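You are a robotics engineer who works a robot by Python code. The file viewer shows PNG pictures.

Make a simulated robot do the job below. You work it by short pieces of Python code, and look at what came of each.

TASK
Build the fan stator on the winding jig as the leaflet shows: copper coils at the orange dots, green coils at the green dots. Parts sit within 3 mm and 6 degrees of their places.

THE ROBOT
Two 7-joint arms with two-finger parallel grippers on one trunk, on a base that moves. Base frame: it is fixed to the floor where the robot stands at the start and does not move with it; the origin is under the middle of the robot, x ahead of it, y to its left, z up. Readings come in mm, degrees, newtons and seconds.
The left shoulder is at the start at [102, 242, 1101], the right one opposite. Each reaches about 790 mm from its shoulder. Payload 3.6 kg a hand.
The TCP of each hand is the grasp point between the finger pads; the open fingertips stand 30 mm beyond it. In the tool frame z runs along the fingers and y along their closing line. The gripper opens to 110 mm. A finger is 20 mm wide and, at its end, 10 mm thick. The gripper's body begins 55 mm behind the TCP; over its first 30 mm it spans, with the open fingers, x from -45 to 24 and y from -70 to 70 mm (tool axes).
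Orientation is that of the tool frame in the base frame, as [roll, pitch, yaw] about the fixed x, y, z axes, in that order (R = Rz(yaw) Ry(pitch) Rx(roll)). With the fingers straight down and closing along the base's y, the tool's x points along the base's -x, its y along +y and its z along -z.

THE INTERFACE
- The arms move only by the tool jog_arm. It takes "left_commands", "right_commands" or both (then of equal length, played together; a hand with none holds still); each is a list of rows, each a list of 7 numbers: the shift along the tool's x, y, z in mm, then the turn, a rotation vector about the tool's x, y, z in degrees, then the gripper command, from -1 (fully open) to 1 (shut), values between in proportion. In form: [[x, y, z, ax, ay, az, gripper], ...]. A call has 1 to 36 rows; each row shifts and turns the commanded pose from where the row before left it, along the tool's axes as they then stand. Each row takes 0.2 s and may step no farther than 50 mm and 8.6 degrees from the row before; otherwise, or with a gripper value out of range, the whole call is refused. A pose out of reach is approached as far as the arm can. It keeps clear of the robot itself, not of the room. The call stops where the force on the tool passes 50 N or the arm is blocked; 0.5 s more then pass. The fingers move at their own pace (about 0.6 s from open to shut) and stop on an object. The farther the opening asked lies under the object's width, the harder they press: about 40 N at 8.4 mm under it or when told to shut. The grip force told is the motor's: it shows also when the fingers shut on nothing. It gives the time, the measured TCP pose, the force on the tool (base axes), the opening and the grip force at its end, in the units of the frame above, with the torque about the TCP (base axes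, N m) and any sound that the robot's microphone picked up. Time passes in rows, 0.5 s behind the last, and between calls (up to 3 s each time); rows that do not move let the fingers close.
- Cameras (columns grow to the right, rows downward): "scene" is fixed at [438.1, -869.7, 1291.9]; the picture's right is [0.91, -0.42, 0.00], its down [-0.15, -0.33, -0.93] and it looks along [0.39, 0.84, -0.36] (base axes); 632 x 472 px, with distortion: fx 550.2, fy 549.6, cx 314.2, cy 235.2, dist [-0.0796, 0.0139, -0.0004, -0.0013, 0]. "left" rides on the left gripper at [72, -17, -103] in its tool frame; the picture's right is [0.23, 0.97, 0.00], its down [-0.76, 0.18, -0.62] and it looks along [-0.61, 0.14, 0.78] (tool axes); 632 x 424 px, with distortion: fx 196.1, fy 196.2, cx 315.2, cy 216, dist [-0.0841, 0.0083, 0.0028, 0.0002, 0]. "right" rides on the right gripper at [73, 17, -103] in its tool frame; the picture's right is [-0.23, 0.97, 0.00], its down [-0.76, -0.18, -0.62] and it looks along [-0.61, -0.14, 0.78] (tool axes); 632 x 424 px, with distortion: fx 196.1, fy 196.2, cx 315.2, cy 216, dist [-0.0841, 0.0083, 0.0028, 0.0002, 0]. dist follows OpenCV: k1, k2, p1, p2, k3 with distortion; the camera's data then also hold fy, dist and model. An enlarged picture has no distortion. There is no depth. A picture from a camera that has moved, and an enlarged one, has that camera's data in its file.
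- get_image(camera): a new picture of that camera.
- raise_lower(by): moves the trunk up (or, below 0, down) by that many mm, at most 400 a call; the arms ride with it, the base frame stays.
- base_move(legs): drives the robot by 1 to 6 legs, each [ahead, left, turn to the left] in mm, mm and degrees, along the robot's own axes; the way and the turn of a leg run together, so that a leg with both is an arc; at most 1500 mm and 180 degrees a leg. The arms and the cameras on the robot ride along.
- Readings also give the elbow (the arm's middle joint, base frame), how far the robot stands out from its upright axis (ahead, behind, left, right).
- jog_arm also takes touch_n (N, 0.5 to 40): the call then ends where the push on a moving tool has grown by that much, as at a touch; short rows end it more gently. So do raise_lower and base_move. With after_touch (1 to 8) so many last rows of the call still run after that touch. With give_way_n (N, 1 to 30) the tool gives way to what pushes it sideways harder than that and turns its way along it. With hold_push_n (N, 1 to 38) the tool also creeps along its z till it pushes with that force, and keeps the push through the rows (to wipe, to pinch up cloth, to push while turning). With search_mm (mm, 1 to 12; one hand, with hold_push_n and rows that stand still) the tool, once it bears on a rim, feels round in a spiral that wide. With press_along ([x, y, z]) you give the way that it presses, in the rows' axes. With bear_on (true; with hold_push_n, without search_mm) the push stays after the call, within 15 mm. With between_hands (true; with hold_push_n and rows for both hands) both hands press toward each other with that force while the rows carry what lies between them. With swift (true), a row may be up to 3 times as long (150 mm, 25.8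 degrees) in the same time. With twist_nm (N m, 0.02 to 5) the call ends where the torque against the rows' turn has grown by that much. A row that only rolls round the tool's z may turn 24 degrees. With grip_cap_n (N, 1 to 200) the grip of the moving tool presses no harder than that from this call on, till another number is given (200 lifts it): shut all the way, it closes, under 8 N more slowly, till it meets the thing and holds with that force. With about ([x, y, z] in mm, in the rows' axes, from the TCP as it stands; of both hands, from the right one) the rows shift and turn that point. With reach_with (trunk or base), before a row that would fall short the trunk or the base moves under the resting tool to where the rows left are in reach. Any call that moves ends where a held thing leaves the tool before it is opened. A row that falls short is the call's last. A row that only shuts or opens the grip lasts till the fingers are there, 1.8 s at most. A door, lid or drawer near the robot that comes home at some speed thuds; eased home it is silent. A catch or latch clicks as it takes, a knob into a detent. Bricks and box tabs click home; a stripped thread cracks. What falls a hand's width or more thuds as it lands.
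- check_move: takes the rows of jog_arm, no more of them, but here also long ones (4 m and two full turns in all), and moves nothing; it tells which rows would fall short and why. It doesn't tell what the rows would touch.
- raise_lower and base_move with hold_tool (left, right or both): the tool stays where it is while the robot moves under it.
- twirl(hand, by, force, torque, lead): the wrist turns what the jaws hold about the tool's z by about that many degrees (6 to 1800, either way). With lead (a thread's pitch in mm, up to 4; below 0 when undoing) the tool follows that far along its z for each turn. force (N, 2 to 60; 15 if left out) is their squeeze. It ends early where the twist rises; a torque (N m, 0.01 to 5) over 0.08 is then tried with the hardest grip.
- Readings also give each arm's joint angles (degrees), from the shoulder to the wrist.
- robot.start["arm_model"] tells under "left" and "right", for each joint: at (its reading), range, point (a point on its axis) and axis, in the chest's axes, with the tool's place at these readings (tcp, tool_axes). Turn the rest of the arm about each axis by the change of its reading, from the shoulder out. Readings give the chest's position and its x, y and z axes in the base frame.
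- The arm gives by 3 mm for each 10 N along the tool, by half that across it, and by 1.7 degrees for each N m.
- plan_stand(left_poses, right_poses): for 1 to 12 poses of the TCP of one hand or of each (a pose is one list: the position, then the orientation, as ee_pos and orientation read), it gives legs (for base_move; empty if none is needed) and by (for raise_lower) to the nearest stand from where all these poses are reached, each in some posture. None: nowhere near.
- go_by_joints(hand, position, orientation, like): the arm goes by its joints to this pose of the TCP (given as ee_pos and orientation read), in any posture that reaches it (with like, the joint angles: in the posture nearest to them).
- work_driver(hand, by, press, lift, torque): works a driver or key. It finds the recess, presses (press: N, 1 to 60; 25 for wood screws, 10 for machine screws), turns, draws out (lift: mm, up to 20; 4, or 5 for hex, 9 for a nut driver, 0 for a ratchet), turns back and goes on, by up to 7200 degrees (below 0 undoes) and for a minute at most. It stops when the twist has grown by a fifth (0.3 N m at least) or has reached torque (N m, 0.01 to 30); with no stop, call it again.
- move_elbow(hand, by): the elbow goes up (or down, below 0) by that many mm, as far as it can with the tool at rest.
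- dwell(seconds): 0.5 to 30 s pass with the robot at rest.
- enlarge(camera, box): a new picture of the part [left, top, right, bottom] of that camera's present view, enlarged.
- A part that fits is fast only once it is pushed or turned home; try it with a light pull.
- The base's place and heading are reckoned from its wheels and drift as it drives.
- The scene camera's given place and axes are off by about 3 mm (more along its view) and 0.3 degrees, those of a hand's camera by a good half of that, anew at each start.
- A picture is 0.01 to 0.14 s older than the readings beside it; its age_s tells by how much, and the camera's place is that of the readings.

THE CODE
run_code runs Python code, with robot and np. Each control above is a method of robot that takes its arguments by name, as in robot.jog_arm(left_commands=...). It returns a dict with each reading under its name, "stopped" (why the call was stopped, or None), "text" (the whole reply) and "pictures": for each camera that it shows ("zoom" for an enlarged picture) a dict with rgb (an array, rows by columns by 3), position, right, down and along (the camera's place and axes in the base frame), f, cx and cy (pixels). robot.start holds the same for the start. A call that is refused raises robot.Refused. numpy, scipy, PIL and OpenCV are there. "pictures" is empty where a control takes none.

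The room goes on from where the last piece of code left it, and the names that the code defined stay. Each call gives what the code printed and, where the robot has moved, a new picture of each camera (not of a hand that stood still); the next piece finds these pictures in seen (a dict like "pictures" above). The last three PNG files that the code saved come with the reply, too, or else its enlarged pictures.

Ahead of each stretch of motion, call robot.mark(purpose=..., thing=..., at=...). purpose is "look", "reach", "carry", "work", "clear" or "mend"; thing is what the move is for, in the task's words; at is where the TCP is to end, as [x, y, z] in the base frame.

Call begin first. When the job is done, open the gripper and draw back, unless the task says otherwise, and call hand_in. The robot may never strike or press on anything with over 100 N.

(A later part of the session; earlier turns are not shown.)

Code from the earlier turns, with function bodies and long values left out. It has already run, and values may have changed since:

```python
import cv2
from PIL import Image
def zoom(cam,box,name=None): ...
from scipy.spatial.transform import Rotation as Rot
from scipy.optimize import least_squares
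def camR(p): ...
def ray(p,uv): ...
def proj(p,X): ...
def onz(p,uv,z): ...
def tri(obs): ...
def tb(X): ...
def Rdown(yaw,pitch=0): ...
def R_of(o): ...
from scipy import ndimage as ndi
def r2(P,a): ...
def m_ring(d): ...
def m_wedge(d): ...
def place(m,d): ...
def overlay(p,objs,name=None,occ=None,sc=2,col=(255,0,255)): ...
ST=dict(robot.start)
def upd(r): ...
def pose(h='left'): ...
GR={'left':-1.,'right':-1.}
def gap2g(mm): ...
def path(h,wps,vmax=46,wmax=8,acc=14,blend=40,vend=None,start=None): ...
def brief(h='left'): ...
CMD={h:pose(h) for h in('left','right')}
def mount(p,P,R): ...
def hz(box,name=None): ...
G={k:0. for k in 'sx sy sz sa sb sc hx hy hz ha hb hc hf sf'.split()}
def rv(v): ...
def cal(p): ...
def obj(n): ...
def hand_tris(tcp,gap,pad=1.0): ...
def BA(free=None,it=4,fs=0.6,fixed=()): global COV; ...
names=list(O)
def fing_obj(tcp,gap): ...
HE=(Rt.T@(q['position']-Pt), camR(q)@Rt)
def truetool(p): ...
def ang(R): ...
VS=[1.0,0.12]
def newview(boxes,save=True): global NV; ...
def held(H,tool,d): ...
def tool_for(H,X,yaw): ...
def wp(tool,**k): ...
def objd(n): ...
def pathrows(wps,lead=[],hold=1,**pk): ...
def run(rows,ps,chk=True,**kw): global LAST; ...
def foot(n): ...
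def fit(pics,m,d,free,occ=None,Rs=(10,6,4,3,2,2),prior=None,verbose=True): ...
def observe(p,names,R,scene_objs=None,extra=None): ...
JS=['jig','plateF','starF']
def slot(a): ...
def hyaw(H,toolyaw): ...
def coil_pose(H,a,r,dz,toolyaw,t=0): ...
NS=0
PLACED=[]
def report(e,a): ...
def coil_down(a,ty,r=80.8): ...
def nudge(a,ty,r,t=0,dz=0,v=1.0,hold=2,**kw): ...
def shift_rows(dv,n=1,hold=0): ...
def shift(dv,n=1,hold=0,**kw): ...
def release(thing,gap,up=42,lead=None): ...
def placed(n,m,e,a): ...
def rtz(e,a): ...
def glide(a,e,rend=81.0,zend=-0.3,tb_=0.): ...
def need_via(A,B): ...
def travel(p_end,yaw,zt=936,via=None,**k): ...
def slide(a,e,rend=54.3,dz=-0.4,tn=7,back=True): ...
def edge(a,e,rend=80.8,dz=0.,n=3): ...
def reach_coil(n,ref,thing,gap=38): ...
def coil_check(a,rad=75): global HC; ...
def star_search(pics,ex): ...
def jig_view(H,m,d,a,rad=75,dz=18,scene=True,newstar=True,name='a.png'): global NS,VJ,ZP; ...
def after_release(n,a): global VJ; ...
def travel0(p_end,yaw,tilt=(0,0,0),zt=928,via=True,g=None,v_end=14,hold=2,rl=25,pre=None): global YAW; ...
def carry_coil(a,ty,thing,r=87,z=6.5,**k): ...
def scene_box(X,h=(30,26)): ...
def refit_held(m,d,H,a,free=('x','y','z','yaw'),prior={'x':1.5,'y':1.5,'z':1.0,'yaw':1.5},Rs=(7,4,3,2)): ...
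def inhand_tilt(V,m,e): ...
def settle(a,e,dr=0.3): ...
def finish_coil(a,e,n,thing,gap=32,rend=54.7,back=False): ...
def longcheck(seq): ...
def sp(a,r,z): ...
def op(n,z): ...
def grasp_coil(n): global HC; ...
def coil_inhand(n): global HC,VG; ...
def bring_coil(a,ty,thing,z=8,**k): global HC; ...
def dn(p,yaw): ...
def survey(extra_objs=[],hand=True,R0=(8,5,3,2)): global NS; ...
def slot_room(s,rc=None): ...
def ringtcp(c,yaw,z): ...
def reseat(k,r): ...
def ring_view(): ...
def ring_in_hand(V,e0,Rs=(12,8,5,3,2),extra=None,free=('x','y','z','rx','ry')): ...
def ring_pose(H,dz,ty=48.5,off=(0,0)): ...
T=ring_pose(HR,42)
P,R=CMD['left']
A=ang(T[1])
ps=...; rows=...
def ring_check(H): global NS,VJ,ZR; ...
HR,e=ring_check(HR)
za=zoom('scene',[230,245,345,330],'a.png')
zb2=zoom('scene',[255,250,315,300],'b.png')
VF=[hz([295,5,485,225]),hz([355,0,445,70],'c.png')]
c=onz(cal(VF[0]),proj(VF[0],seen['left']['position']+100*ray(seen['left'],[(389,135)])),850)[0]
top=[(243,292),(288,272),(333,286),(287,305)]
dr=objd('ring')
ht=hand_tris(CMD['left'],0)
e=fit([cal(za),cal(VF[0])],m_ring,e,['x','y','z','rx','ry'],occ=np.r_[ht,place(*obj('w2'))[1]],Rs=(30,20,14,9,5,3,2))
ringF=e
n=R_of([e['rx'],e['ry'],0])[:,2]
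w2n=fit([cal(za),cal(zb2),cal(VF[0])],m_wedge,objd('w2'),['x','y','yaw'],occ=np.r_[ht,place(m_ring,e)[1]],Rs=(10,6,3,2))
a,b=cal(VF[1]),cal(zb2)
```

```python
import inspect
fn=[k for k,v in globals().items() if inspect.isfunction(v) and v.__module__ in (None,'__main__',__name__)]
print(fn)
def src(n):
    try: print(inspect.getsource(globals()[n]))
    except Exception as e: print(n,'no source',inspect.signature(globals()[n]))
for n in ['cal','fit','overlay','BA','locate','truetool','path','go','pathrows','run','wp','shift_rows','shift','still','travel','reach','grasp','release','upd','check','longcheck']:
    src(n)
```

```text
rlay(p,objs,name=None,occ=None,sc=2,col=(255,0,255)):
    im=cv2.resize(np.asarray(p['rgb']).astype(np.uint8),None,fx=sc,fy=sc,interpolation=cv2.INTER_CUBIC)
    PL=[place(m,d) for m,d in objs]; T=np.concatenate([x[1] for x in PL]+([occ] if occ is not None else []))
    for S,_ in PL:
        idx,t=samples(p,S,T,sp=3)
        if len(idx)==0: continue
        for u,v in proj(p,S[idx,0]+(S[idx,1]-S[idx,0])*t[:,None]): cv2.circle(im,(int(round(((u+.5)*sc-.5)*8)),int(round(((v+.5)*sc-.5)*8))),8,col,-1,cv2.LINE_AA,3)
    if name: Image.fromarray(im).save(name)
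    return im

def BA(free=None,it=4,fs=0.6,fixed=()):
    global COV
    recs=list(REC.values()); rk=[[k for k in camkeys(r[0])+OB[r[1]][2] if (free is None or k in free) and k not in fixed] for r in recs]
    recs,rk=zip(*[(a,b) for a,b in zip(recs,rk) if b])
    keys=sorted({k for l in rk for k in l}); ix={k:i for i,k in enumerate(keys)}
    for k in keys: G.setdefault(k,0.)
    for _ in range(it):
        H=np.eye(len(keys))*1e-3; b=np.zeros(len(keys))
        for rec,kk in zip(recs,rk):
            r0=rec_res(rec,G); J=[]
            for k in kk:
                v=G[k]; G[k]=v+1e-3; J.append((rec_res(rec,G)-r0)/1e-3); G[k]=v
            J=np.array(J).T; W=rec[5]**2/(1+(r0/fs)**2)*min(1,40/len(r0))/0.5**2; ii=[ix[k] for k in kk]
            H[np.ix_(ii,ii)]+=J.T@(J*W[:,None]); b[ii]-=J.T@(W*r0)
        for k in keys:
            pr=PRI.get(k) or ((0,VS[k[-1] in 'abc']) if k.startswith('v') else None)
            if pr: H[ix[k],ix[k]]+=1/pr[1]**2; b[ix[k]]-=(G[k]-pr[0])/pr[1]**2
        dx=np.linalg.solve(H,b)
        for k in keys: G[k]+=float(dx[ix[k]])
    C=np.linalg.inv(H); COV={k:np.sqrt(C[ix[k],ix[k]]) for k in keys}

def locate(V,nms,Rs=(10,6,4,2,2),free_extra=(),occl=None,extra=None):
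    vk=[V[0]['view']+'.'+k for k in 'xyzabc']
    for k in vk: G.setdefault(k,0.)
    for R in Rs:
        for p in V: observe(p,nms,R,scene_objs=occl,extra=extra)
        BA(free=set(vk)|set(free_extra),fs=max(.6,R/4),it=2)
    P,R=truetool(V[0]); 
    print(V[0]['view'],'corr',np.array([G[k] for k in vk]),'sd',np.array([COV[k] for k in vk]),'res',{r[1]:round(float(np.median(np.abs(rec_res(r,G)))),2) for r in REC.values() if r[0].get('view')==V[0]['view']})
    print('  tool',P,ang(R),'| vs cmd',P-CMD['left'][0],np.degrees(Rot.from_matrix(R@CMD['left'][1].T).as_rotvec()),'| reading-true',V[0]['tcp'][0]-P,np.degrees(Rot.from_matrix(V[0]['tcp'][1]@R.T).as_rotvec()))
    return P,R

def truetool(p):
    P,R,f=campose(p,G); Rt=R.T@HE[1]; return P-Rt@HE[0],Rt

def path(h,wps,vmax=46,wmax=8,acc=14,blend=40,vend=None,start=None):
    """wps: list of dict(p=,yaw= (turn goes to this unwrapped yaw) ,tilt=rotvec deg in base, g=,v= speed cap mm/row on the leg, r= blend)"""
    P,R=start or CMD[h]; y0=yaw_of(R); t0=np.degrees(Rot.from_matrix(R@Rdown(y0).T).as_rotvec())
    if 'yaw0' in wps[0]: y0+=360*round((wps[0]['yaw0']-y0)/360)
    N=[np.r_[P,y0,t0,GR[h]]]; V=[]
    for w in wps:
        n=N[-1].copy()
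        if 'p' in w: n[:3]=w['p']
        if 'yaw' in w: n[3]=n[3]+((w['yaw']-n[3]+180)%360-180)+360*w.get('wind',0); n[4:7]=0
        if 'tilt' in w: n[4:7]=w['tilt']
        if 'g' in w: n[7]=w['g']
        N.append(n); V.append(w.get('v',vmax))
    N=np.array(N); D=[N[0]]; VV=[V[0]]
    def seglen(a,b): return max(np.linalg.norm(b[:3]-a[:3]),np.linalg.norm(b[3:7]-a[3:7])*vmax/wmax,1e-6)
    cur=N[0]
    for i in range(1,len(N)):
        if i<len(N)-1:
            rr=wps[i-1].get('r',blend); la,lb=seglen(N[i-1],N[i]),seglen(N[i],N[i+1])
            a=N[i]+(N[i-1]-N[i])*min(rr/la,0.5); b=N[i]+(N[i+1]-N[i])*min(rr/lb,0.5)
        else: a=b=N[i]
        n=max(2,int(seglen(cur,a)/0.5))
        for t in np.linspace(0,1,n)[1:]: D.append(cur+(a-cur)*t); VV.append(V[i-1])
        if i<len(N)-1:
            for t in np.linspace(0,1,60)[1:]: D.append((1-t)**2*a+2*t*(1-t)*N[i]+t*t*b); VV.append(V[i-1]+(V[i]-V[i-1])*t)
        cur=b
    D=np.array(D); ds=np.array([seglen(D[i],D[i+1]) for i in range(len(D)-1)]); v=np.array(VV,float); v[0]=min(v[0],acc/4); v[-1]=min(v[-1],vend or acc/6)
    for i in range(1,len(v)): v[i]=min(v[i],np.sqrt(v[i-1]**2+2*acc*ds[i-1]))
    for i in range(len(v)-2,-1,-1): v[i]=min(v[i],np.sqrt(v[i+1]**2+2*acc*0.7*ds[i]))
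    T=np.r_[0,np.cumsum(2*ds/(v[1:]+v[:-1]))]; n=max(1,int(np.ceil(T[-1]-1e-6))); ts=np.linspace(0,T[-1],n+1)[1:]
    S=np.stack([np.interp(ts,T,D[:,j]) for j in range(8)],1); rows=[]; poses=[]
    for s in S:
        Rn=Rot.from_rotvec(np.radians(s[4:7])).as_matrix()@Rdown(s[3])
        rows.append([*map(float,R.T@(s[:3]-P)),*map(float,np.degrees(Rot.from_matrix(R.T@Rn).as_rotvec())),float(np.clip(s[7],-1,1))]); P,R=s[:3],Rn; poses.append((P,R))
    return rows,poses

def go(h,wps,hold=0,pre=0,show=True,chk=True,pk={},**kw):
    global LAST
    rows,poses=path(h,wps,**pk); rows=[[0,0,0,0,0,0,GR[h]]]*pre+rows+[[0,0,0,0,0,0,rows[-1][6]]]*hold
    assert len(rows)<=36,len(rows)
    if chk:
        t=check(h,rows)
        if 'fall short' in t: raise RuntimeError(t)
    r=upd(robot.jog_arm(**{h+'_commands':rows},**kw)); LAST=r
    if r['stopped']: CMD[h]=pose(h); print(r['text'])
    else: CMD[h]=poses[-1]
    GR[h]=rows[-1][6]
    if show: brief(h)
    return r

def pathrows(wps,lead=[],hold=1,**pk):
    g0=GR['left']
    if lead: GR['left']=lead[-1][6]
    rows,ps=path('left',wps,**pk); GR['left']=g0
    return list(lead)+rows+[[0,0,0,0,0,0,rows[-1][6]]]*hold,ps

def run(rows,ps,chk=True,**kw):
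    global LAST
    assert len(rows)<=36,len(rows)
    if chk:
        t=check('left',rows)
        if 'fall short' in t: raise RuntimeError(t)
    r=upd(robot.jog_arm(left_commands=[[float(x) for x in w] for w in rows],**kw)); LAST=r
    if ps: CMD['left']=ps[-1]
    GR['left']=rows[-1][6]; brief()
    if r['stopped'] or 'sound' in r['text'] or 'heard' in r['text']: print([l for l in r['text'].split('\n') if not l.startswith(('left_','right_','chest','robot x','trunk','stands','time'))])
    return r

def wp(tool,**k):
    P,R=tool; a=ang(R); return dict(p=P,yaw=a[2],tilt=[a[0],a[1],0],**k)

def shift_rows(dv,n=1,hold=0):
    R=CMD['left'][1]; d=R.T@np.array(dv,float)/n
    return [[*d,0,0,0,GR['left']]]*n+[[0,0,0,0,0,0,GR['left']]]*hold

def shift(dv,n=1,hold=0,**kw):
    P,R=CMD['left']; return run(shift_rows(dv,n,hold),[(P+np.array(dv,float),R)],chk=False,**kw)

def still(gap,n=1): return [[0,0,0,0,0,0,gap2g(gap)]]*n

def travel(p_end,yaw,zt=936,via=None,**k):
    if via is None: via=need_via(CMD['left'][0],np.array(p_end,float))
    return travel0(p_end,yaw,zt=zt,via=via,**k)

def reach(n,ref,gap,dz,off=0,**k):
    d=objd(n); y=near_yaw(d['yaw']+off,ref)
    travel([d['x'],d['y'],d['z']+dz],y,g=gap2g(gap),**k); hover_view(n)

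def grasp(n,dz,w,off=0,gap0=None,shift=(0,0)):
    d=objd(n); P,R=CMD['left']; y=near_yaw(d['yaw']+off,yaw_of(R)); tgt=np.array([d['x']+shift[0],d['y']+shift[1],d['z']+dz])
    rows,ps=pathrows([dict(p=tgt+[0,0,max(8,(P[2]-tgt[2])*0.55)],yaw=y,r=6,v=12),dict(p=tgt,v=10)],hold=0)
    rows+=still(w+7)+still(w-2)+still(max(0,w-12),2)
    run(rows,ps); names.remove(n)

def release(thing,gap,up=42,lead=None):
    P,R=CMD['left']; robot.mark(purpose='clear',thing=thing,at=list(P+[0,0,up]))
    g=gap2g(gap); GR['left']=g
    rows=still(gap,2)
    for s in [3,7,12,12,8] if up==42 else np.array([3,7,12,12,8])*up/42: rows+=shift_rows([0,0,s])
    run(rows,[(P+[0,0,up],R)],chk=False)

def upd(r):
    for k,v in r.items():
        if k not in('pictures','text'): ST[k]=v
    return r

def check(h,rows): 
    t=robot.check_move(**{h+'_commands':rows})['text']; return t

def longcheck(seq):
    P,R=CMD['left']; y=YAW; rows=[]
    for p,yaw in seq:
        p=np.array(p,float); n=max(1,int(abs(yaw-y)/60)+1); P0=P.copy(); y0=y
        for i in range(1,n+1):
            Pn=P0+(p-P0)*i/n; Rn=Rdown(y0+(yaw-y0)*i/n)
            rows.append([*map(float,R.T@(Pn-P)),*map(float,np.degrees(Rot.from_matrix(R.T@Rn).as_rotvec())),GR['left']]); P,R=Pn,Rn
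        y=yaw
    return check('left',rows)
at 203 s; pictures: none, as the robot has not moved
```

```python
print({k:v for k,v in ST.items()})
print(ringF); print(names,JS,PLACED); print(HE)
print({k:round(G[k],3) for k in 'hx hy hz ha hb hc hf sx sy sz sa sb sc sf'.split()})
r=robot.get_image(camera='scene'); Image.fromarray(cv2.resize(np.asarray(r['pictures']['scene']['rgb']).astype(np.uint8),None,fx=2,fy=2,interpolation=cv2.INTER_CUBIC)).save('s.png')
r=robot.get_image(camera='left'); Image.fromarray(cv2.resize(np.asarray(r['pictures']['left']['rgb']).astype(np.uint8),None,fx=2,fy=2,interpolation=cv2.INTER_CUBIC)).save('l.png')
```

```text
ion': [179.7, -0.2, 48.6], 'left_wrist_force': [-0.1, 0.2, -1.3], 'left_wrist_torque': [-0.01, 0.05, -0.02], 'left_finger_gap': 0.0, 'left_grasp_force': 31.1, 'left_joint angles': [67.0, 44.0, -64.3, 125.1, 121.0, -131.9, -9.7], 'left_elbow': [599.7, 243.5, 1068.2], 'right_ee_pos': [563.0, -544.7, 682.9], 'right_orientation': [-179.9, -0.1, 150.6], 'right_wrist_force': [-0.3, -0.4, 0.0], 'right_wrist_torque': [-0.03, 0.0, 0.02], 'right_finger_gap': 109.9, 'right_grasp_force': 0.0, 'right_joint angles': [65.3, 68.0, -123.2, 114.7, -156.0, 51.5, -89.6], 'right_elbow': [498.0, -719.2, 1096.5], 'trunk travel left (down, up)': [-302.0, 461.0], 'robot x, y, heading': [316.4, -194.6, 0.3], 'stands out': [450.0, 316.0, 513.0, 595.0], 'chest position': [369.2, -197.6, 1187.0], 'chest axes': [[0.9891, 0.0049, -0.1469], [-0.0051, 1.0, -0.0008], [0.1469, 0.0015, 0.9892]], 'pictures': {'scene': {'position': array([ 438.1, -869.7, 1291.9]), 'right': array([ 0.91, -0.42,  0.  ]), 'down': array([-0.15, -0.33, -0.93]), 'along': array([ 0.39,  0.84, -0.36]), 'f': 550.2, 'cx': 314.2, 'cy': 235.2, 'fy': 549.6, 'dist': array([-0.08,  0.01, -0.  , -0.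  ,  0.  ]), 'model': 'radial', 'age_s': 0.115, 'rgb': array([[[168, 186, 178],
        [168, 185, 179],
        [171, 188, 182],
        ...,
        [220, 239, 233],
        [220, 239, 234],
        [220, 239, 233]],

       [[166, 184, 177],
        [169, 186, 180],
        [171, 188, 182],
        ...,
        [219, 238, 232],
        [220, 239, 232],
        [219, 239, 232]],

       [[165, 182, 176],
        [169, 186, 180],
        [172, 189, 183],
        ...,
        [220, 239, 232],
        [218, 237, 230],
        [218, 238, 231]],

       ...,

       [[ 48,  30,  29],
        [ 50,  30,  29],
        [ 44,  25,  24],
        ...,
        [136, 151, 141],
        [136, 150, 141],
        [135, 150, 141]],

       [[ 52,  29,  28],
        [ 50,  28,  27],
        [ 44,  24,  23],
        ...,
        [135, 150, 140],
        [136, 151, 141],
        [137, 151, 141]],

       [[ 54,  29,  28],
        [ 51,  28,  27],
        [ 44,  25,  23],
        ...,
        [135, 149, 139],
        [137, 150, 141],
        [137, 149, 140]]], shape=(472, 632, 3), dtype=uint8)}, 'right': {'position': array([ 358.2,  -51.9, 1192.4]), 'right': array([ 0.23,  0.97, -0.  ]), 'down': array([ 0.76, -0.18,  0.62]), 'along': array([ 0.61, -0.14, -0.78]), 'f': 196.1, 'cx': 315.2, 'cy': 216.0, 'fy': 196.2, 'dist': array([-0.08,  0.01,  0.  ,  0.  ,  0.  ]), 'model': 'radial', 'age_s': 0.017, 'rgb': array([[[ 24,  26,  26],
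        [ 25,  27,  26],
        [ 28,  28,  28],
        ...,
        [ 27,  27,  26],
        [ 31,  27,  25],
        [ 33,  26,  25]],

       [[ 25,  26,  26],
        [ 24,  25,  25],
        [ 26,  27,  27],
        ...,
        [ 28,  26,  26],
        [ 31,  26,  25],
        [ 34,  27,  26]],

       [[ 23,  24,  24],
        [ 23,  25,  24],
        [ 24,  26,  26],
        ...,
        [ 28,  25,  25],
        [ 32,  26,  26],
        [ 34,  26,  25]],

       ...,

       [[184, 208, 206],
        [183, 206, 205],
        [185, 208, 206],
        ...,
        [127, 140, 142],
        [126, 138, 140],
        [123, 135, 137]],

       [[183, 207, 206],
        [184, 207, 206],
        [184, 207, 205],
        ...,
        [163, 176, 179],
        [159, 172, 175],
        [159, 172, 175]],

       [[184, 207, 206],
        [183, 207, 205],
        [184, 208, 206],
        ...,
        [186, 200, 201],
        [184, 197, 200],
        [183, 195, 199]]], shape=(424, 632, 3), dtype=uint8)}, 'left': {'position': array([ 414.5,  273. , 1218.7]), 'right': array([-0.23,  0.97, -0.  ]), 'down': array([0.76, 0.18, 0.62]), 'along': array([ 0.61,  0.14, -0.78]), 'f': 196.1, 'cx': 315.2, 'cy': 216.0, 'fy': 196.2, 'dist': array([-0.08,  0.01,  0.  ,  0.  ,  0.  ]), 'model': 'radial', 'age_s': 0.023, 'rgb': array([[[ 72,  58,  55],
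        [ 68,  58,  54],
        [ 63,  60,  55],
        ...,
        [ 66,  50,  30],
        [ 72,  55,  34],
        [ 76,  59,  37]],

       [[ 78,  59,  56],
        [ 73,  59,  55],
        [ 67,  59,  56],
        ...,
        [ 69,  53,  32],
        [ 74,  57,  36],
        [ 78,  60,  39]],

       [[ 84,  59,  56],
        [ 80,  59,  57],
        [ 72,  58,  55],
        ...,
        [ 74,  58,  37],
        [ 80,  63,  41],
        [ 84,  66,  44]],

       ...,

       [[182, 192, 182],
        [181, 192, 182],
        [181, 192, 183],
        ...,
        [ 78,  66,  70],
        [ 77,  66,  69],
        [ 75,  66,  69]],

       [[181, 192, 182],
        [181, 192, 182],
        [180, 192, 182],
        ...,
        [ 77,  66,  69],
        [ 77,  66,  69],
        [ 77,  67,  70]],

       [[181, 193, 183],
        [181, 193, 183],
        [180, 192, 183],
        ...,
        [ 78,  69,  72],
        [ 77,  67,  70],
        [ 77,  67,  71]]], shape=(424, 632, 3), dtype=uint8)}}, 'arm_model': {'left': {'at': [136.09, 52.53, -96.75, 97.67, 163.09, -135.05, 97.7], 'range': [[-66.0, 170.0], [-23.0, 147.0], [-147.0, 147.0], [2.0, 144.0], [-164.0, 164.0], [-164.0, 164.0], [-172.0, 172.0]], 'point': [[19.3, 173.6, 0.2], [19.3, 241.6, 0.2], [58.7, 315.9, 41.2], [169.2, 471.6, 151.2], [236.3, 427.2, 204.8], [347.8, 289.2, 287.8], [360.5, 289.2, 234.3]], 'axis': [[0.0, -1.0, -0.0001], [-0.7208, -0.0001, 0.6931], [-0.4216, -0.7936, -0.4386], [0.6512, 0.0716, -0.7555], [-0.5691, 0.7047, -0.4237], [-0.9506, 0.1154, 0.2882], [-0.2311, 0.0003, 0.9729]], 'slides': [False, False, False, False, False, False, False], 'tcp': [391.7, 289.2, 102.9], 'tool_axes': [[-0.9729, -0.0008, -0.2311], [-0.0007, 1.0, -0.0004], [0.2311, -0.0003, -0.9729]]}, 'right': {'at': [134.74, 24.94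, -93.3, 105.13, -96.88, 112.86, -137.04], 'range': [[-66.0, 170.0], [-23.0, 147.0], [-147.0, 147.0], [2.0, 144.0], [-164.0, 164.0], [-164.0, 164.0], [-172.0, 172.0]], 'point': [[19.3, -173.8, 0.1], [19.3, -241.8, 0.1], [79.5, -281.3, 59.9], [230.0, -347.0, 206.8], [265.4, -261.3, 234.1], [296.6, -68.6, 249.8], [309.3, -68.6, 196.3]], 'axis': [[0.0, -1.0, -0.0001], [0.7044, 0.0001, -0.7098], [0.6437, -0.4217, 0.6386], [-0.6859, 0.0522, 0.7258], [0.1596, 0.9839, 0.0801], [-0.4594, 0.6335, -0.6226], [0.2302, 0.0, -0.9731]], 'slides': [False, False, False, False, False, False, False], 'tcp': [340.4, -68.6, 64.9], 'tool_axes': [[-0.9731, -0.0004, -0.2302], [-0.0004, 1.0, -0.0001], [0.2302, 0.0, -0.9731]]}}, "right joints allow a turn about the tool's z of": [270.0, -80.0], "left joints allow a turn about the tool's z of": [180.0, -190.0], 'left_mean force': [-0.11, -0.11, -7.03], 'right_mean force': [0.13, 0.12, -0.03], 'stopped in row 13 (left hand)': "the force on the tool changed by as much as was asked; the commanded pose now lies on the row's line, as far along as the tool got", 'stopped in row 6 (left hand)': "the force on the tool changed by as much as was asked; the commanded pose now lies on the row's line, as far along as the tool got", 'stopped in row 10 (left hand)': "the force on the tool changed by as much as was asked; the commanded pose now lies on the row's line, as far along as the tool got", 'stopped in row 17 (left hand)': 'the held thing left the tool; the commanded pose is now the measured one'}
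{'Ro': 81.85985469761019, 'Ri': 69.83211488474342, 'H': 15.442164904746141, 'x': 776.0133429833771, 'y': -49.485747768473004, 'z': 831.8659840470215, 'yaw': 0, 'rx': -4.716186670587488, 'ry': -2.1502073909380983, '_n': 1028, '_e': 0.29143838198802213}
['jig', 'collar', 'w1', 'w2', 'w3', 'w4', 'w5', 'w6', 'w7', 'w8'] ['jig', 'plateF', 'star35'] ['k24', 'k294', 'k204', 'k114', 'k159', 'k339', 'k249', 'k69']
(array([  74.4 ,  -15.18, -105.53]), array([[ 0.22,  0.97,  0.01],
       [-0.76,  0.18, -0.62],
       [-0.61,  0.13,  0.78]]))
{'hx': 1.415, 'hy': -1.71, 'hz': -0.453, 'ha': 0.05, 'hb': -0.116, 'hc': 0.009, 'hf': 0.004, 'sx': 3.488, 'sy': -0.161, 'sz': 1.567, 'sa': -0.049, 'sb': 0.221, 'sc': -0.312, 'sf': 0.0}
at 203 s; pictures: s.png, l.png
```

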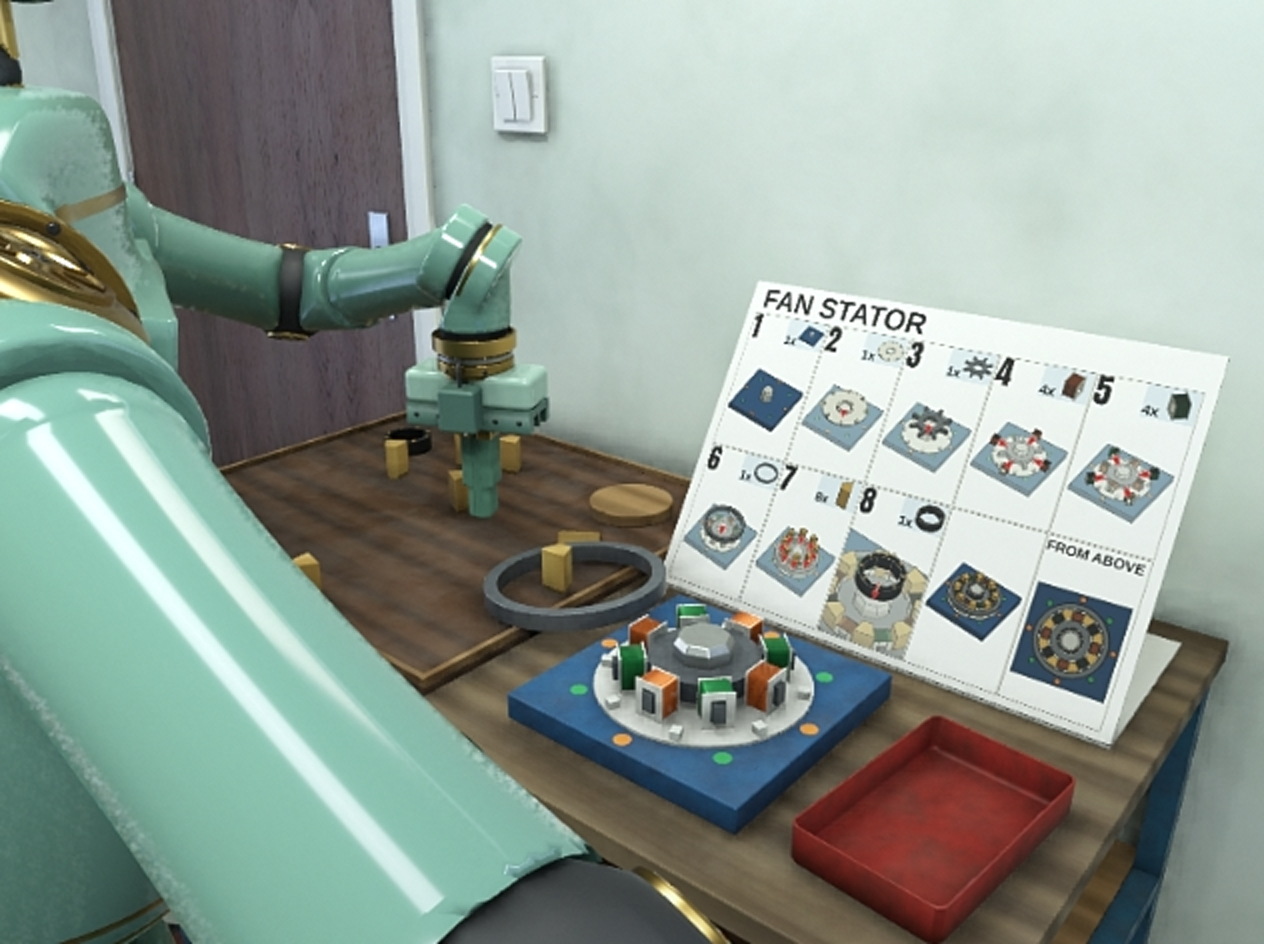

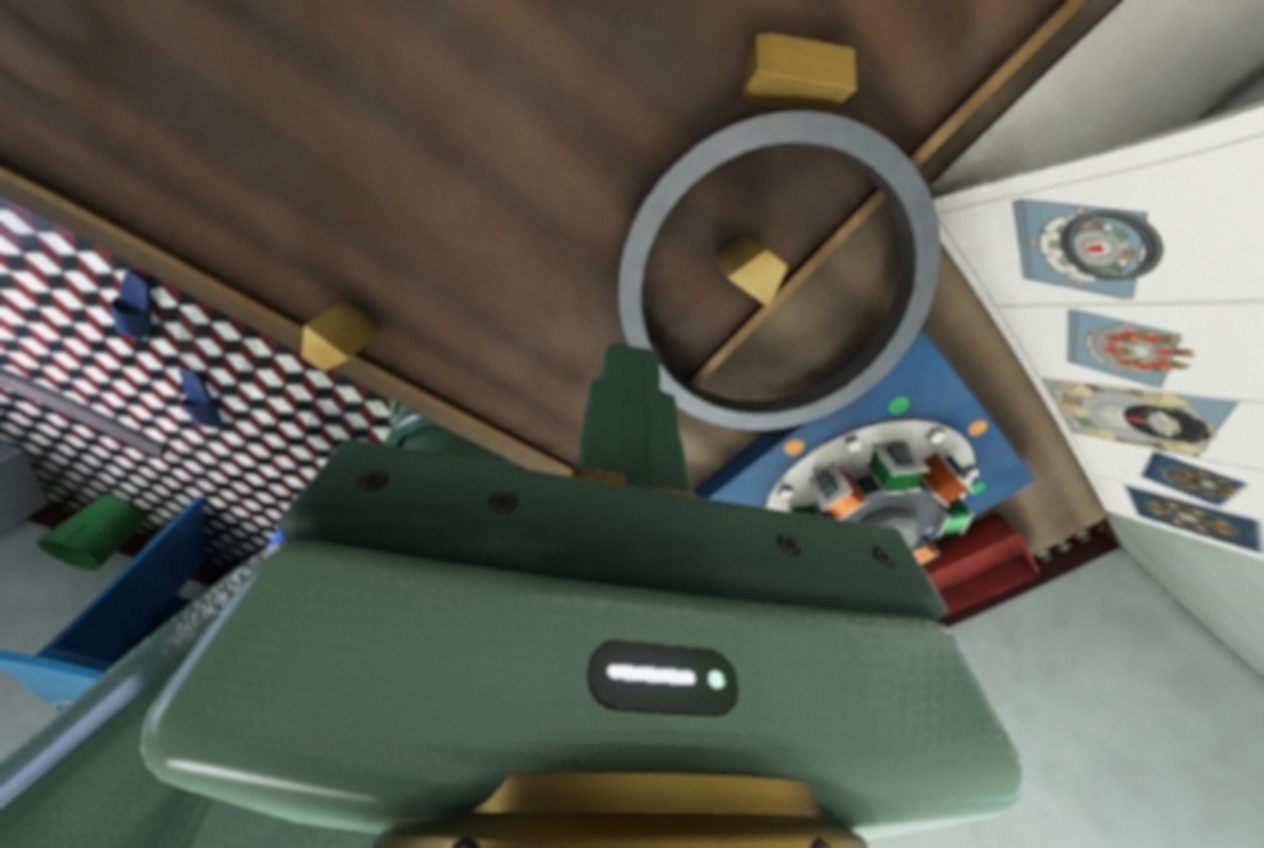

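```python
ST.pop('pictures',None)
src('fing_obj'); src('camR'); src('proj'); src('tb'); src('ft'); print(VS, objd('jig'), objd('w2'))
pr=robot.get_image(camera='right')['pictures']['right']
PRr,RRr=pose('right'); mt=mount(pr,PRr,RRr); print(mt[0],np.round(mt[1],4))
pl=robot.get_image(camera='left')['pictures']['left']; ml=mount(pl,*pose('left')); print(ml[0],np.round(ml[1],4)); print(HE[0],np.round(HE[1],4))
Image.fromarray(cv2.resize(np.asarray(pr['rgb']).astype(np.uint8),None,fx=2,fy=2,interpolation=cv2.INTER_CUBIC)).save('r.png')
zr=zoom('right',[200,130,440,290],'a.png')
```

```text
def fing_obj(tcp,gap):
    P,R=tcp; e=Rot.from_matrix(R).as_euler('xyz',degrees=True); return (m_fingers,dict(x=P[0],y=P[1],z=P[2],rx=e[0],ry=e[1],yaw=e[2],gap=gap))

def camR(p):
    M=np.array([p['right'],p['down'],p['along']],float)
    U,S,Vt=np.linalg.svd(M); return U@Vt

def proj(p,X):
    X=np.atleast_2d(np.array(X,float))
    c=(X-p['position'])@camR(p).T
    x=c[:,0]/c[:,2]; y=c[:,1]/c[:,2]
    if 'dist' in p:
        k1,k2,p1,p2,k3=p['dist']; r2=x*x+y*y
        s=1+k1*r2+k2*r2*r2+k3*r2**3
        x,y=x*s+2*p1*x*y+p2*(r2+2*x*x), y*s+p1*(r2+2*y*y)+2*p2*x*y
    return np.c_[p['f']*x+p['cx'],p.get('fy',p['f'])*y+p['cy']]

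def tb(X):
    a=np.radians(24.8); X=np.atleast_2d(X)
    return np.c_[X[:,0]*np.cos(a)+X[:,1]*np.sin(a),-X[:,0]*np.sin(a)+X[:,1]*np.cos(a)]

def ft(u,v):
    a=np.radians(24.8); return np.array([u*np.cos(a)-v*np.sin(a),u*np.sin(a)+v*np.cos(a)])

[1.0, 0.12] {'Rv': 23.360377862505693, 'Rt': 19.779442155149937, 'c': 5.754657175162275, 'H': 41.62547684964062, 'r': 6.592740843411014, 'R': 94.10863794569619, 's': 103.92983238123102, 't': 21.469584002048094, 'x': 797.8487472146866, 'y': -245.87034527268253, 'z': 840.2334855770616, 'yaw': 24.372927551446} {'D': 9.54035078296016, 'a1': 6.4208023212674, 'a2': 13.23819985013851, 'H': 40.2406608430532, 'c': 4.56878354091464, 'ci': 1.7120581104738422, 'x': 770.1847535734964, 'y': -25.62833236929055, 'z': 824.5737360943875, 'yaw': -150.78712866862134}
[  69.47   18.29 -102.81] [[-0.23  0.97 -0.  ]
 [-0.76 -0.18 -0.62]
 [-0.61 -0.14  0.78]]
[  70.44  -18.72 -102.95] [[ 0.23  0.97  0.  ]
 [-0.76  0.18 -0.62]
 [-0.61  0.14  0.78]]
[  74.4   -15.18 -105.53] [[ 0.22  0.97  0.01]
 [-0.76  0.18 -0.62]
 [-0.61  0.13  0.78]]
at 203 s; pictures: r.png, a.png
```

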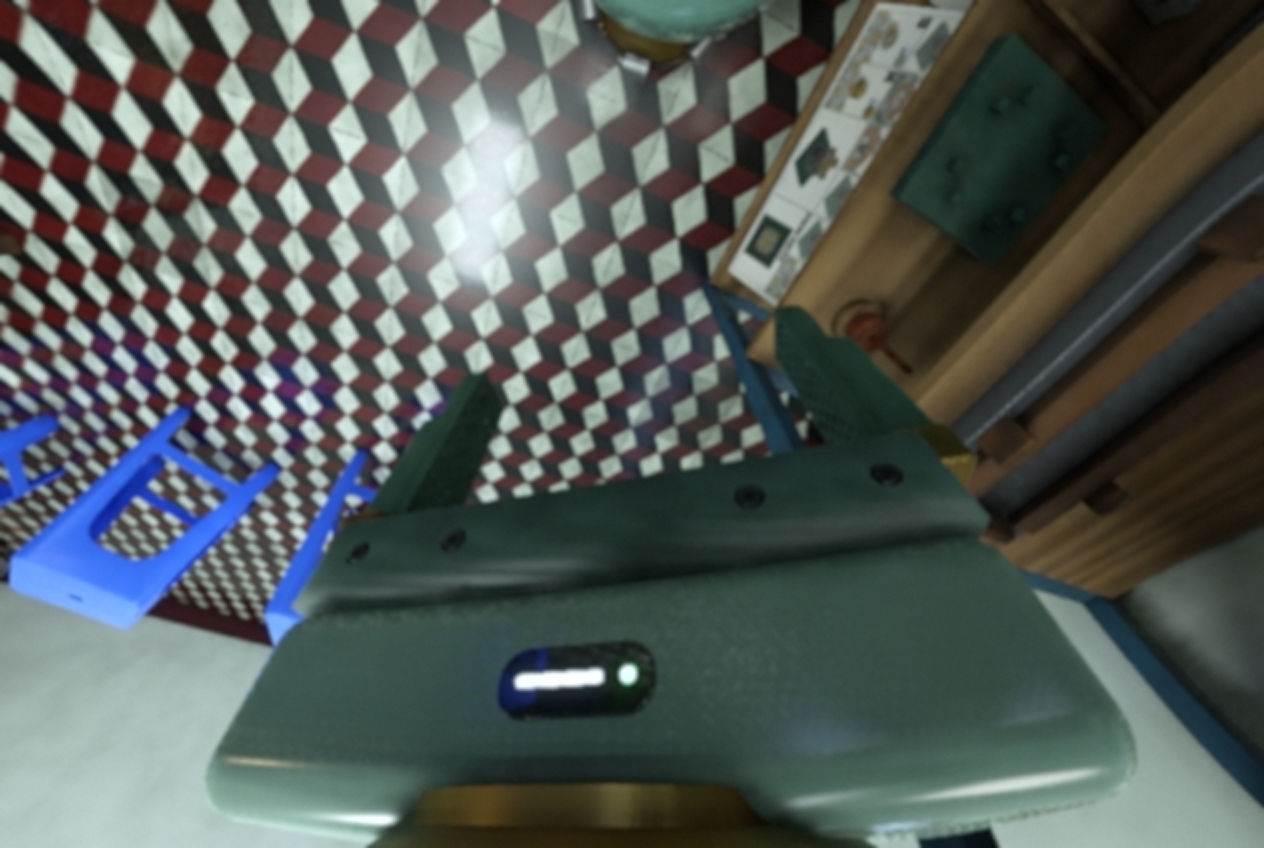

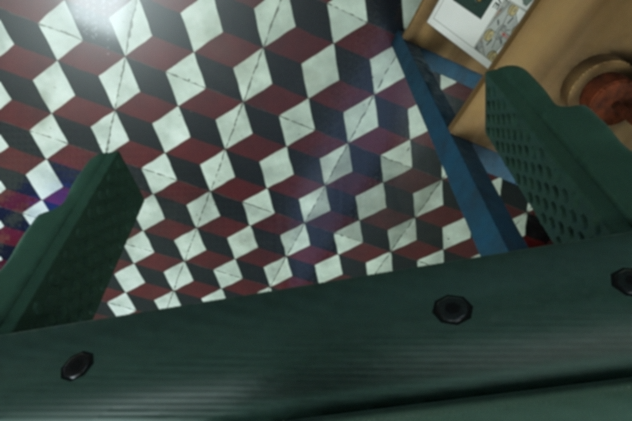

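```python
def screwpics(cam,pts):
    out=[]
    for u,v in pts: out.append(zoom(cam,[int(u-24),int(v-16),int(u+24),int(v+16)]))
    return out
SL=screwpics('left',[(186,240),(251,251),(394,272),(441,278)]); SR=screwpics('right',[(179,275),(227,270),(374,248),(443,237)])
def screwc(p):
    im=np.asarray(p['rgb'],float); g=ndi.gaussian_filter(im[...,1]-im[...,0],2.0); h,w=g.shape
    bg=np.median(g); m=g<bg*0.5; lab,n=ndi.label(m); best=min(range(1,n+1),key=lambda k:np.hypot(*(np.array(ndi.center_of_mass(lab==k))-[h/2,w/2]))+1e4*((lab==k).sum()<500))
    M=ndi.binary_fill_holes(lab==best); c=ndi.center_of_mass(M); return np.array([c[1],c[0]]),M
tiles=[]; CS=[]
for p in SL+SR:
    c,M=screwc(p); CS.append(c); im=np.clip(np.asarray(p['rgb'],float)*2.5,0,255).astype(np.uint8).copy(); cs,_=cv2.findContours(M.astype(np.uint8),cv2.RETR_EXTERNAL,cv2.CHAIN_APPROX_NONE); cv2.drawContours(im,cs,-1,(255,0,255),1); tiles.append(cv2.resize(im,(316,212)))
Image.fromarray(np.vstack([np.hstack(tiles[:4]),np.hstack(tiles[4:])])).save('a.png'); print(CS)
```

```text
[array([330.11, 213.28]), array([327.82, 211.66]), array([316.24, 212.33]), array([317.01, 213.46]), array([323.66, 222.66]), array([319.83, 209.4 ]), array([322.03, 214.33]), array([311.91, 209.59])]
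at 203 s; pictures: a.png
```

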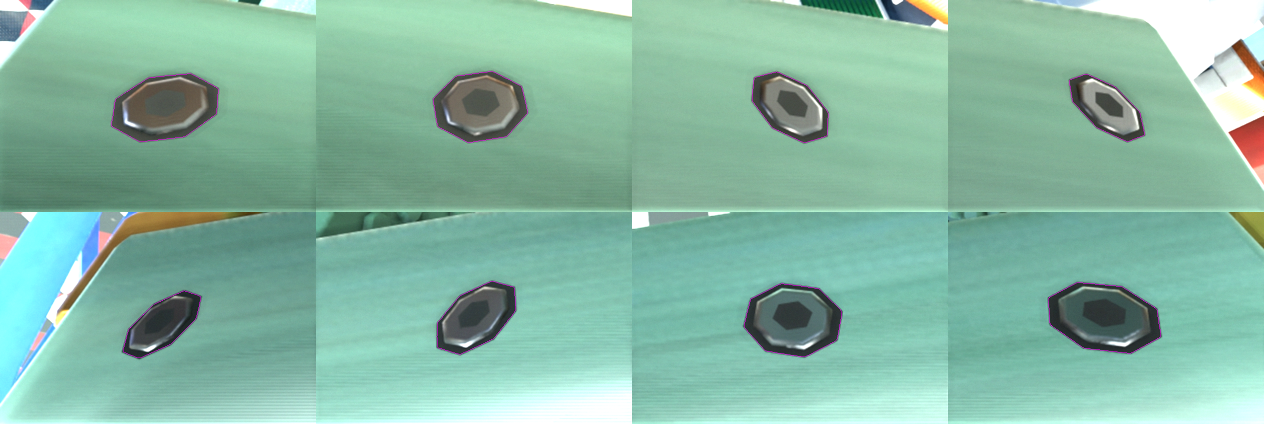

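```python
print([np.round(camR(p)@camR(pr).T-np.eye(3),4).max() for p in SR])
def nrm(p,c): return np.array([(c[0]-p['cx'])/p['f'],(c[1]-p['cy'])/p['f']])
NL=np.array([nrm(p,c) for p,c in zip(SL,CS[:4])]); NR=np.array([nrm(p,c) for p,c in zip(SR,CS[4:])])
def scr(x0,y1,y2,z0): return np.array([[x0,-y2,z0],[x0,-y1,z0],[x0,y1,z0],[x0,y2,z0]])
def prj(X,he): C=(X-he[0])@he[1].T; return C[:,:2]/C[:,2:]
def res(x):
    X=scr(*x[:4]); hl=(HE[0]+x[4:7],rv(x[7:10])@HE[1]); hr=(np.array([73,17,-103.])+x[10:13],rv(x[13:16])@mt[1])
    return np.r_[(prj(X,hl)-NL).ravel()*196/0.08,(prj(X,hr)-NR).ravel()*196/0.08,x[4:7]/0.3,x[7:10]/0.15,x[10:13]/2.0,x[13:16]/0.25]
r=least_squares(res,[24,25,45,-62]+[0]*12); print(np.round(r.x,2)); print(np.round(r.fun,1)); print(np.sqrt(np.diag(np.linalg.inv(r.jac.T@r.jac))))
HER=(np.array([73,17,-103.])+r.x[10:13],rv(r.x[13:16])@mt[1]); print(HER)
def toolR(p,he=None):
    he=he or HER; Rt=camR(p).T@he[1]; return p['position']-Rt@he[0],Rt
z1=zoom('right',[190,170,270,250]); z2=zoom('right',[370,140,450,220])
ims=[overlay(z,[fing_obj(toolR(z),109.9)],sc=1) for z in (z1,z2)]
Image.fromarray(np.hstack([np.clip(i*1.8,0,255).astype(np.uint8) for i in ims])).save('a.png'); print(toolR(z1)[0]-PRr)
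```

```text
[np.float64(0.0), np.float64(0.0), np.float64(0.0), np.float64(0.0)]
[ 25.91  23.94  43.63 -65.74   0.03  -0.     0.03   0.05  -0.31  -0.04  -1.52  -0.27  -1.14   0.05   0.05   0.1 ]
[ 0.5 -0.1 -0.6  0.1 -0.4  0.1  0.5 -0.1 -0.1  0.3  0.1 -0.3 -0.1 -0.1  0.1  0.1  0.1 -0.   0.1  0.3 -2.1 -0.3 -0.8 -0.1 -0.6  0.2  0.2  0.4]
[1.04 0.49 0.89 0.87 0.3  0.3  0.3  0.15 0.07 0.03 0.36 0.35 0.38 0.24 0.07 0.04]
(array([  71.48,   16.73, -104.14]), array([[-0.23,  0.97,  0.  ],
       [-0.76, -0.18, -0.62],
       [-0.61, -0.14,  0.78]]))
[ 2.52  0.52 -1.41]
at 203 s; pictures: a.png
```

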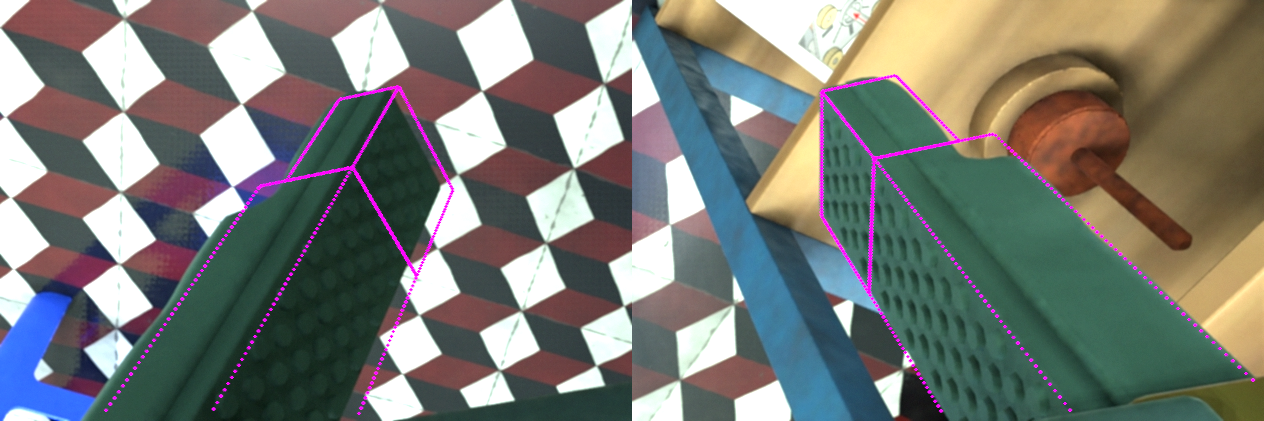

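```python
print(objd('plateF'))
RW=75.55; DZ=34.5; AZ=93.0
def er_(a): return np.array([np.cos(np.radians(a)),np.sin(np.radians(a)),0])
def twopose(C,Rr,az=None,dz=None):
    az=AZ if az is None else az; dz=DZ if dz is None else dz
    return {'left':(C+Rr@(RW*er_(az)+[0,0,dz]),Rr@Rdown(az-90)),'right':(C+Rr@(-RW*er_(az)+[0,0,dz]),Rr@Rdown(az+90))}
def rowto(A,B,g): return [*map(float,A[1].T@(B[0]-A[0])),*map(float,np.degrees(Rot.from_matrix(A[1].T@B[1]).as_rotvec())),float(g)]
CMD['right']=toolR(z1); GR['right']=-1.0
Cr=np.array([ringF['x'],ringF['y'],ringF['z']]); Rr=R_of([ringF['rx'],ringF['ry'],0])
hov=twopose(Cr,Rr,dz=DZ+26); g27=gap2g(27)
rowsR,psR=path('right',[dict(p=[585,-500,950],r=150),dict(p=hov['right'][0]+[-4,-10,42],yaw=ang(hov['right'][1])[2],tilt=[*ang(hov['right'][1])[:2],0],g=g27,r=30),dict(p=hov['right'][0],v=14)])
rowsL,psL=path('left',[dict(p=hov['left'][0]+[0,3,40],yaw=ang(hov['left'][1])[2],tilt=[*ang(hov['left'][1])[:2],0],g=g27,r=30),dict(p=hov['left'][0],v=14)])
print(len(rowsR),len(rowsL))
rowsL=[[0,0,0,0,0,0,GR['left']]]*(len(rowsR)-len(rowsL))+rowsL
seq=[twopose(Cr,Rr),twopose(Cr+[0,0,70],np.eye(3)),twopose(np.array([798,-245.5,900.]),np.eye(3)),twopose(np.array([798,-245.5,849.6]),np.eye(3))]
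ex={h:[rowto(a[h],b[h],g27) for a,b in zip([hov]+seq,seq)] for h in('left','right')}
print(robot.check_move(left_commands=rowsL+ex['left'],right_commands=rowsR+ex['right'])['text'])
for P,R in psR[::2]: print(P,tb(P[:2])[0],ang(R))
```

```text
{'Rp': 83.15323176249916, 'Rv': 23.676633491342923, 'Rh': 29.011230087249455, 't': 2.723651544182643, 'h': 6.849321592944947, 'l0': 72.17269957475932, 'l1': 80.98122170079827, 'lw': 3.866491577209159, 'lh': 6.637794085876976, 'la': 22.45257626552853, 'x': 797.9960173275637, 'y': -246.32665575249638, 'z': 840.2334855770616, 'yaw': 24.32039391192775}
19 11
right hand would fall short: row 6, 7, 8 (row 6: joint 4 at its end (1 is at the shoulder); short by 13.0 mm and 0.0 degrees; another posture of the arm reaches the last pose; with reach_with the robot looks for a place from which the rows are in reach)
[ 566.26 -542.5   691.74] [ 286.49 -729.99] [  0.07   0.11 150.55]
[ 570.72 -532.39  753.17] [ 294.77 -722.68] [  0.07   0.11 150.55]
[ 578.01 -516.08  842.88] [ 308.23 -710.94] [  0.05   0.1  150.68]
[ 600.44 -470.37  917.  ] [ 347.77 -678.84] [ -0.38  -0.1  153.61]
[ 639.06 -393.82  945.7 ] [ 414.94 -625.55] [ -1.3   -0.54 159.88]
[ 680.55 -312.26  945.17] [ 486.81 -568.92] [ -2.35  -1.04 167.02]
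[ 722.07 -230.7   943.07] [ 558.71 -512.29] [ -3.41  -1.53 174.2 ]
[ 759.65 -156.85  941.16] [ 623.8  -461.02] [  -4.36   -1.99 -179.31]
[ 775.54 -124.53  918.73] [ 651.78 -438.34] [  -4.71   -2.15 -176.93]
[ 777.47 -119.7   898.47] [ 655.56 -434.77] [  -4.71   -2.15 -176.93]
at 203 s; pictures: scene
```

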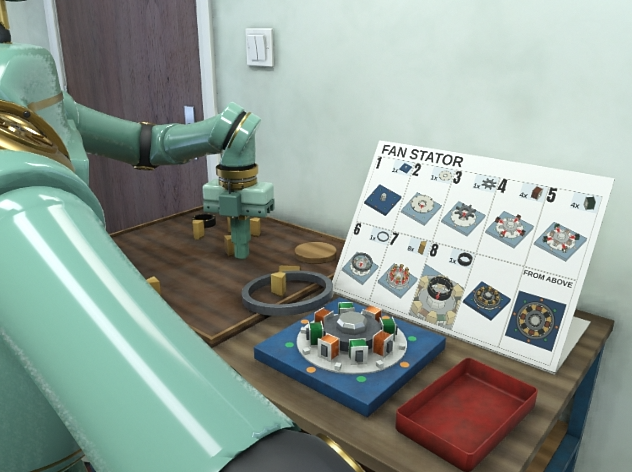

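```python
rowsR,psR=path('right',[dict(p=[655,-525,945],r=150),dict(p=hov['right'][0]+[-4,-10,42],yaw=ang(hov['right'][1])[2],tilt=[*ang(hov['right'][1])[:2],0],g=g27,r=30),dict(p=hov['right'][0],v=14)])
rowsL,psL=path('left',[dict(p=hov['left'][0]+[0,3,40],yaw=ang(hov['left'][1])[2],tilt=[*ang(hov['left'][1])[:2],0],g=g27,r=30),dict(p=hov['left'][0],v=14)])
print(len(rowsR),len(rowsL))
rowsL=[[0,0,0,0,0,0,GR['left']]]*(len(rowsR)-len(rowsL))+rowsL
print(robot.check_move(left_commands=rowsL+ex['left'],right_commands=rowsR+ex['right'])['text'])
for P,R in psR: print(P,tb(P[:2])[0],ang(R), np.hypot(P[0]-798,P[1]+246))
print(hov['left'][0],hov['right'][0])
```

```text
19 11
every row is in reach
[ 568.87 -543.46  691.37] [ 288.45 -731.96] [  0.07   0.11 150.55] 375.4788770575656
[ 576.7  -541.79  714.41] [ 296.26 -733.72] [  0.07   0.11 150.55] 369.4121750104488
[ 588.99 -539.15  750.61] [ 308.52 -736.48] [  0.07   0.11 150.55] 360.03246901192995
[ 603.71 -536.    793.95] [ 323.21 -739.79] [  0.07   0.11 150.55] 349.06812272167645
[ 618.74 -531.55  837.04] [ 338.71 -742.06] [  0.06   0.1  150.65] 337.1594294468235
[ 635.6  -518.26  877.44] [ 359.59 -737.07] [ -0.07   0.04 151.5 ] 317.01781343397585
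[ 653.86 -492.72  910.58] [ 386.89 -721.54] [ -0.35  -0.09 153.4 ] 285.7370507902424
[ 671.64 -456.48  931.95] [ 418.23 -696.1 ] [ -0.77  -0.29 156.25] 245.49129580050194
[ 687.44 -414.63  941.73] [ 450.12 -664.74] [ -1.27  -0.52 159.63] 201.64573523502688
[ 701.18 -370.92  943.23] [ 480.93 -630.82] [ -1.79  -0.77 163.21] 158.04601036836095
[ 714.35 -326.96  942.73] [ 511.33 -596.45] [ -2.33  -1.02 166.83] 116.41307281652178
[ 727.52 -283.01  942.22] [ 541.72 -562.07] [ -2.86  -1.27 170.45] 79.60177752894995
[ 740.7  -239.05  941.72] [ 572.12 -527.69] [ -3.39  -1.53 174.07] 57.72226418728702
[ 753.72 -195.59  941.22] [ 602.17 -493.7 ] [ -3.92  -1.77 177.65] 67.09554963044197
[ 764.59 -159.32  940.81] [ 627.25 -465.34] [  -4.36   -1.98 -179.37] 92.89501631072838
[ 772.43 -133.7   933.95] [ 645.11 -445.37] [  -4.65   -2.12 -177.39] 115.17463503851098
[ 775.53 -124.54  918.79] [ 651.77 -438.36] [  -4.71   -2.15 -176.93] 123.51772895414248
[ 776.8  -121.36  905.44] [ 654.26 -436.  ] [  -4.71   -2.15 -176.93] 126.42532981742447
[ 777.47 -119.7   898.47] [ 655.56 -434.77] [  -4.71   -2.15 -176.93] 127.95534543261368
[770.03  30.68 885.77] [ 777.47 -119.7   898.47]
at 203 s; pictures: scene
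```

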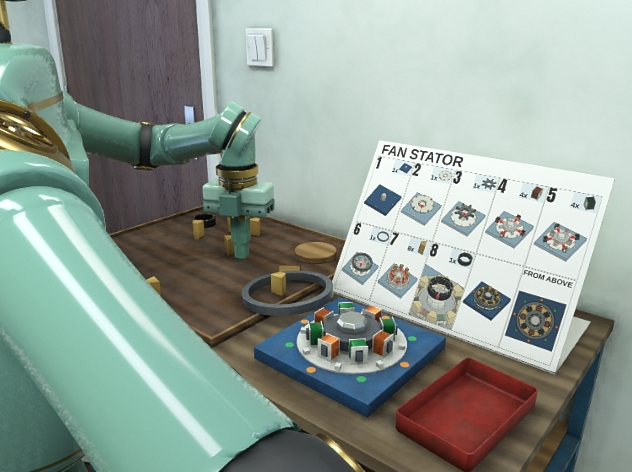

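```python
def run2h(rl,rr,ends=None,**kw):
    global LAST
    r=upd(robot.jog_arm(left_commands=[[float(x) for x in w] for w in rl],right_commands=[[float(x) for x in w] for w in rr],**kw)); LAST=r
    if ends: CMD['left'],CMD['right']=ends['left'],ends['right']
    GR['left'],GR['right']=rl[-1][6],rr[-1][6]; brief('left'); brief('right')
    if r['stopped'] or 'sound' in r['text'] or 'heard' in r['text']: print([l for l in r['text'].split('\n') if not l.startswith(('left_','right_','chest','robot x','trunk','stands','time'))])
    return r
robot.mark(purpose='mend',thing='steel outer ring',at=[float(x) for x in twopose(Cr,Rr)['left'][0]])
h2=[[0,0,0,0,0,0,g27]]*2
r=run2h(rowsL+h2,rowsR+h2,hov); YAW=3
```

```text
t=207.8 pos=[771.7  32.1 888.4] ori=[175.3, -1.6, 2.9] err=[1.67 1.42 2.63] eang=[ 0.11  0.31 -0.09] F=[0.6, -0.4, 0.1] T=[0.0, 0.01, -0.02] gap=26.9 gf=0.1 q=[45.2, 39.7, -39.8, 109.9, 106.2, -132.7, -81.9] stop=None
t=207.8 pos=[ 774.6 -122.2  900.4] ori=[-175.0, 1.6, -176.8] err=[-2.87 -2.5   1.93] eang=[-0.19  0.29  0.2 ] F=[-0.4, -1.1, 0.3] T=[0.01, -0.02, 0.0] gap=26.9 gf=0.0 q=[96.0, -6.2, -105.4, 74.3, -119.4, 94.9, -130.2] stop=None
at 208 s; pictures: scene, right, left
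```

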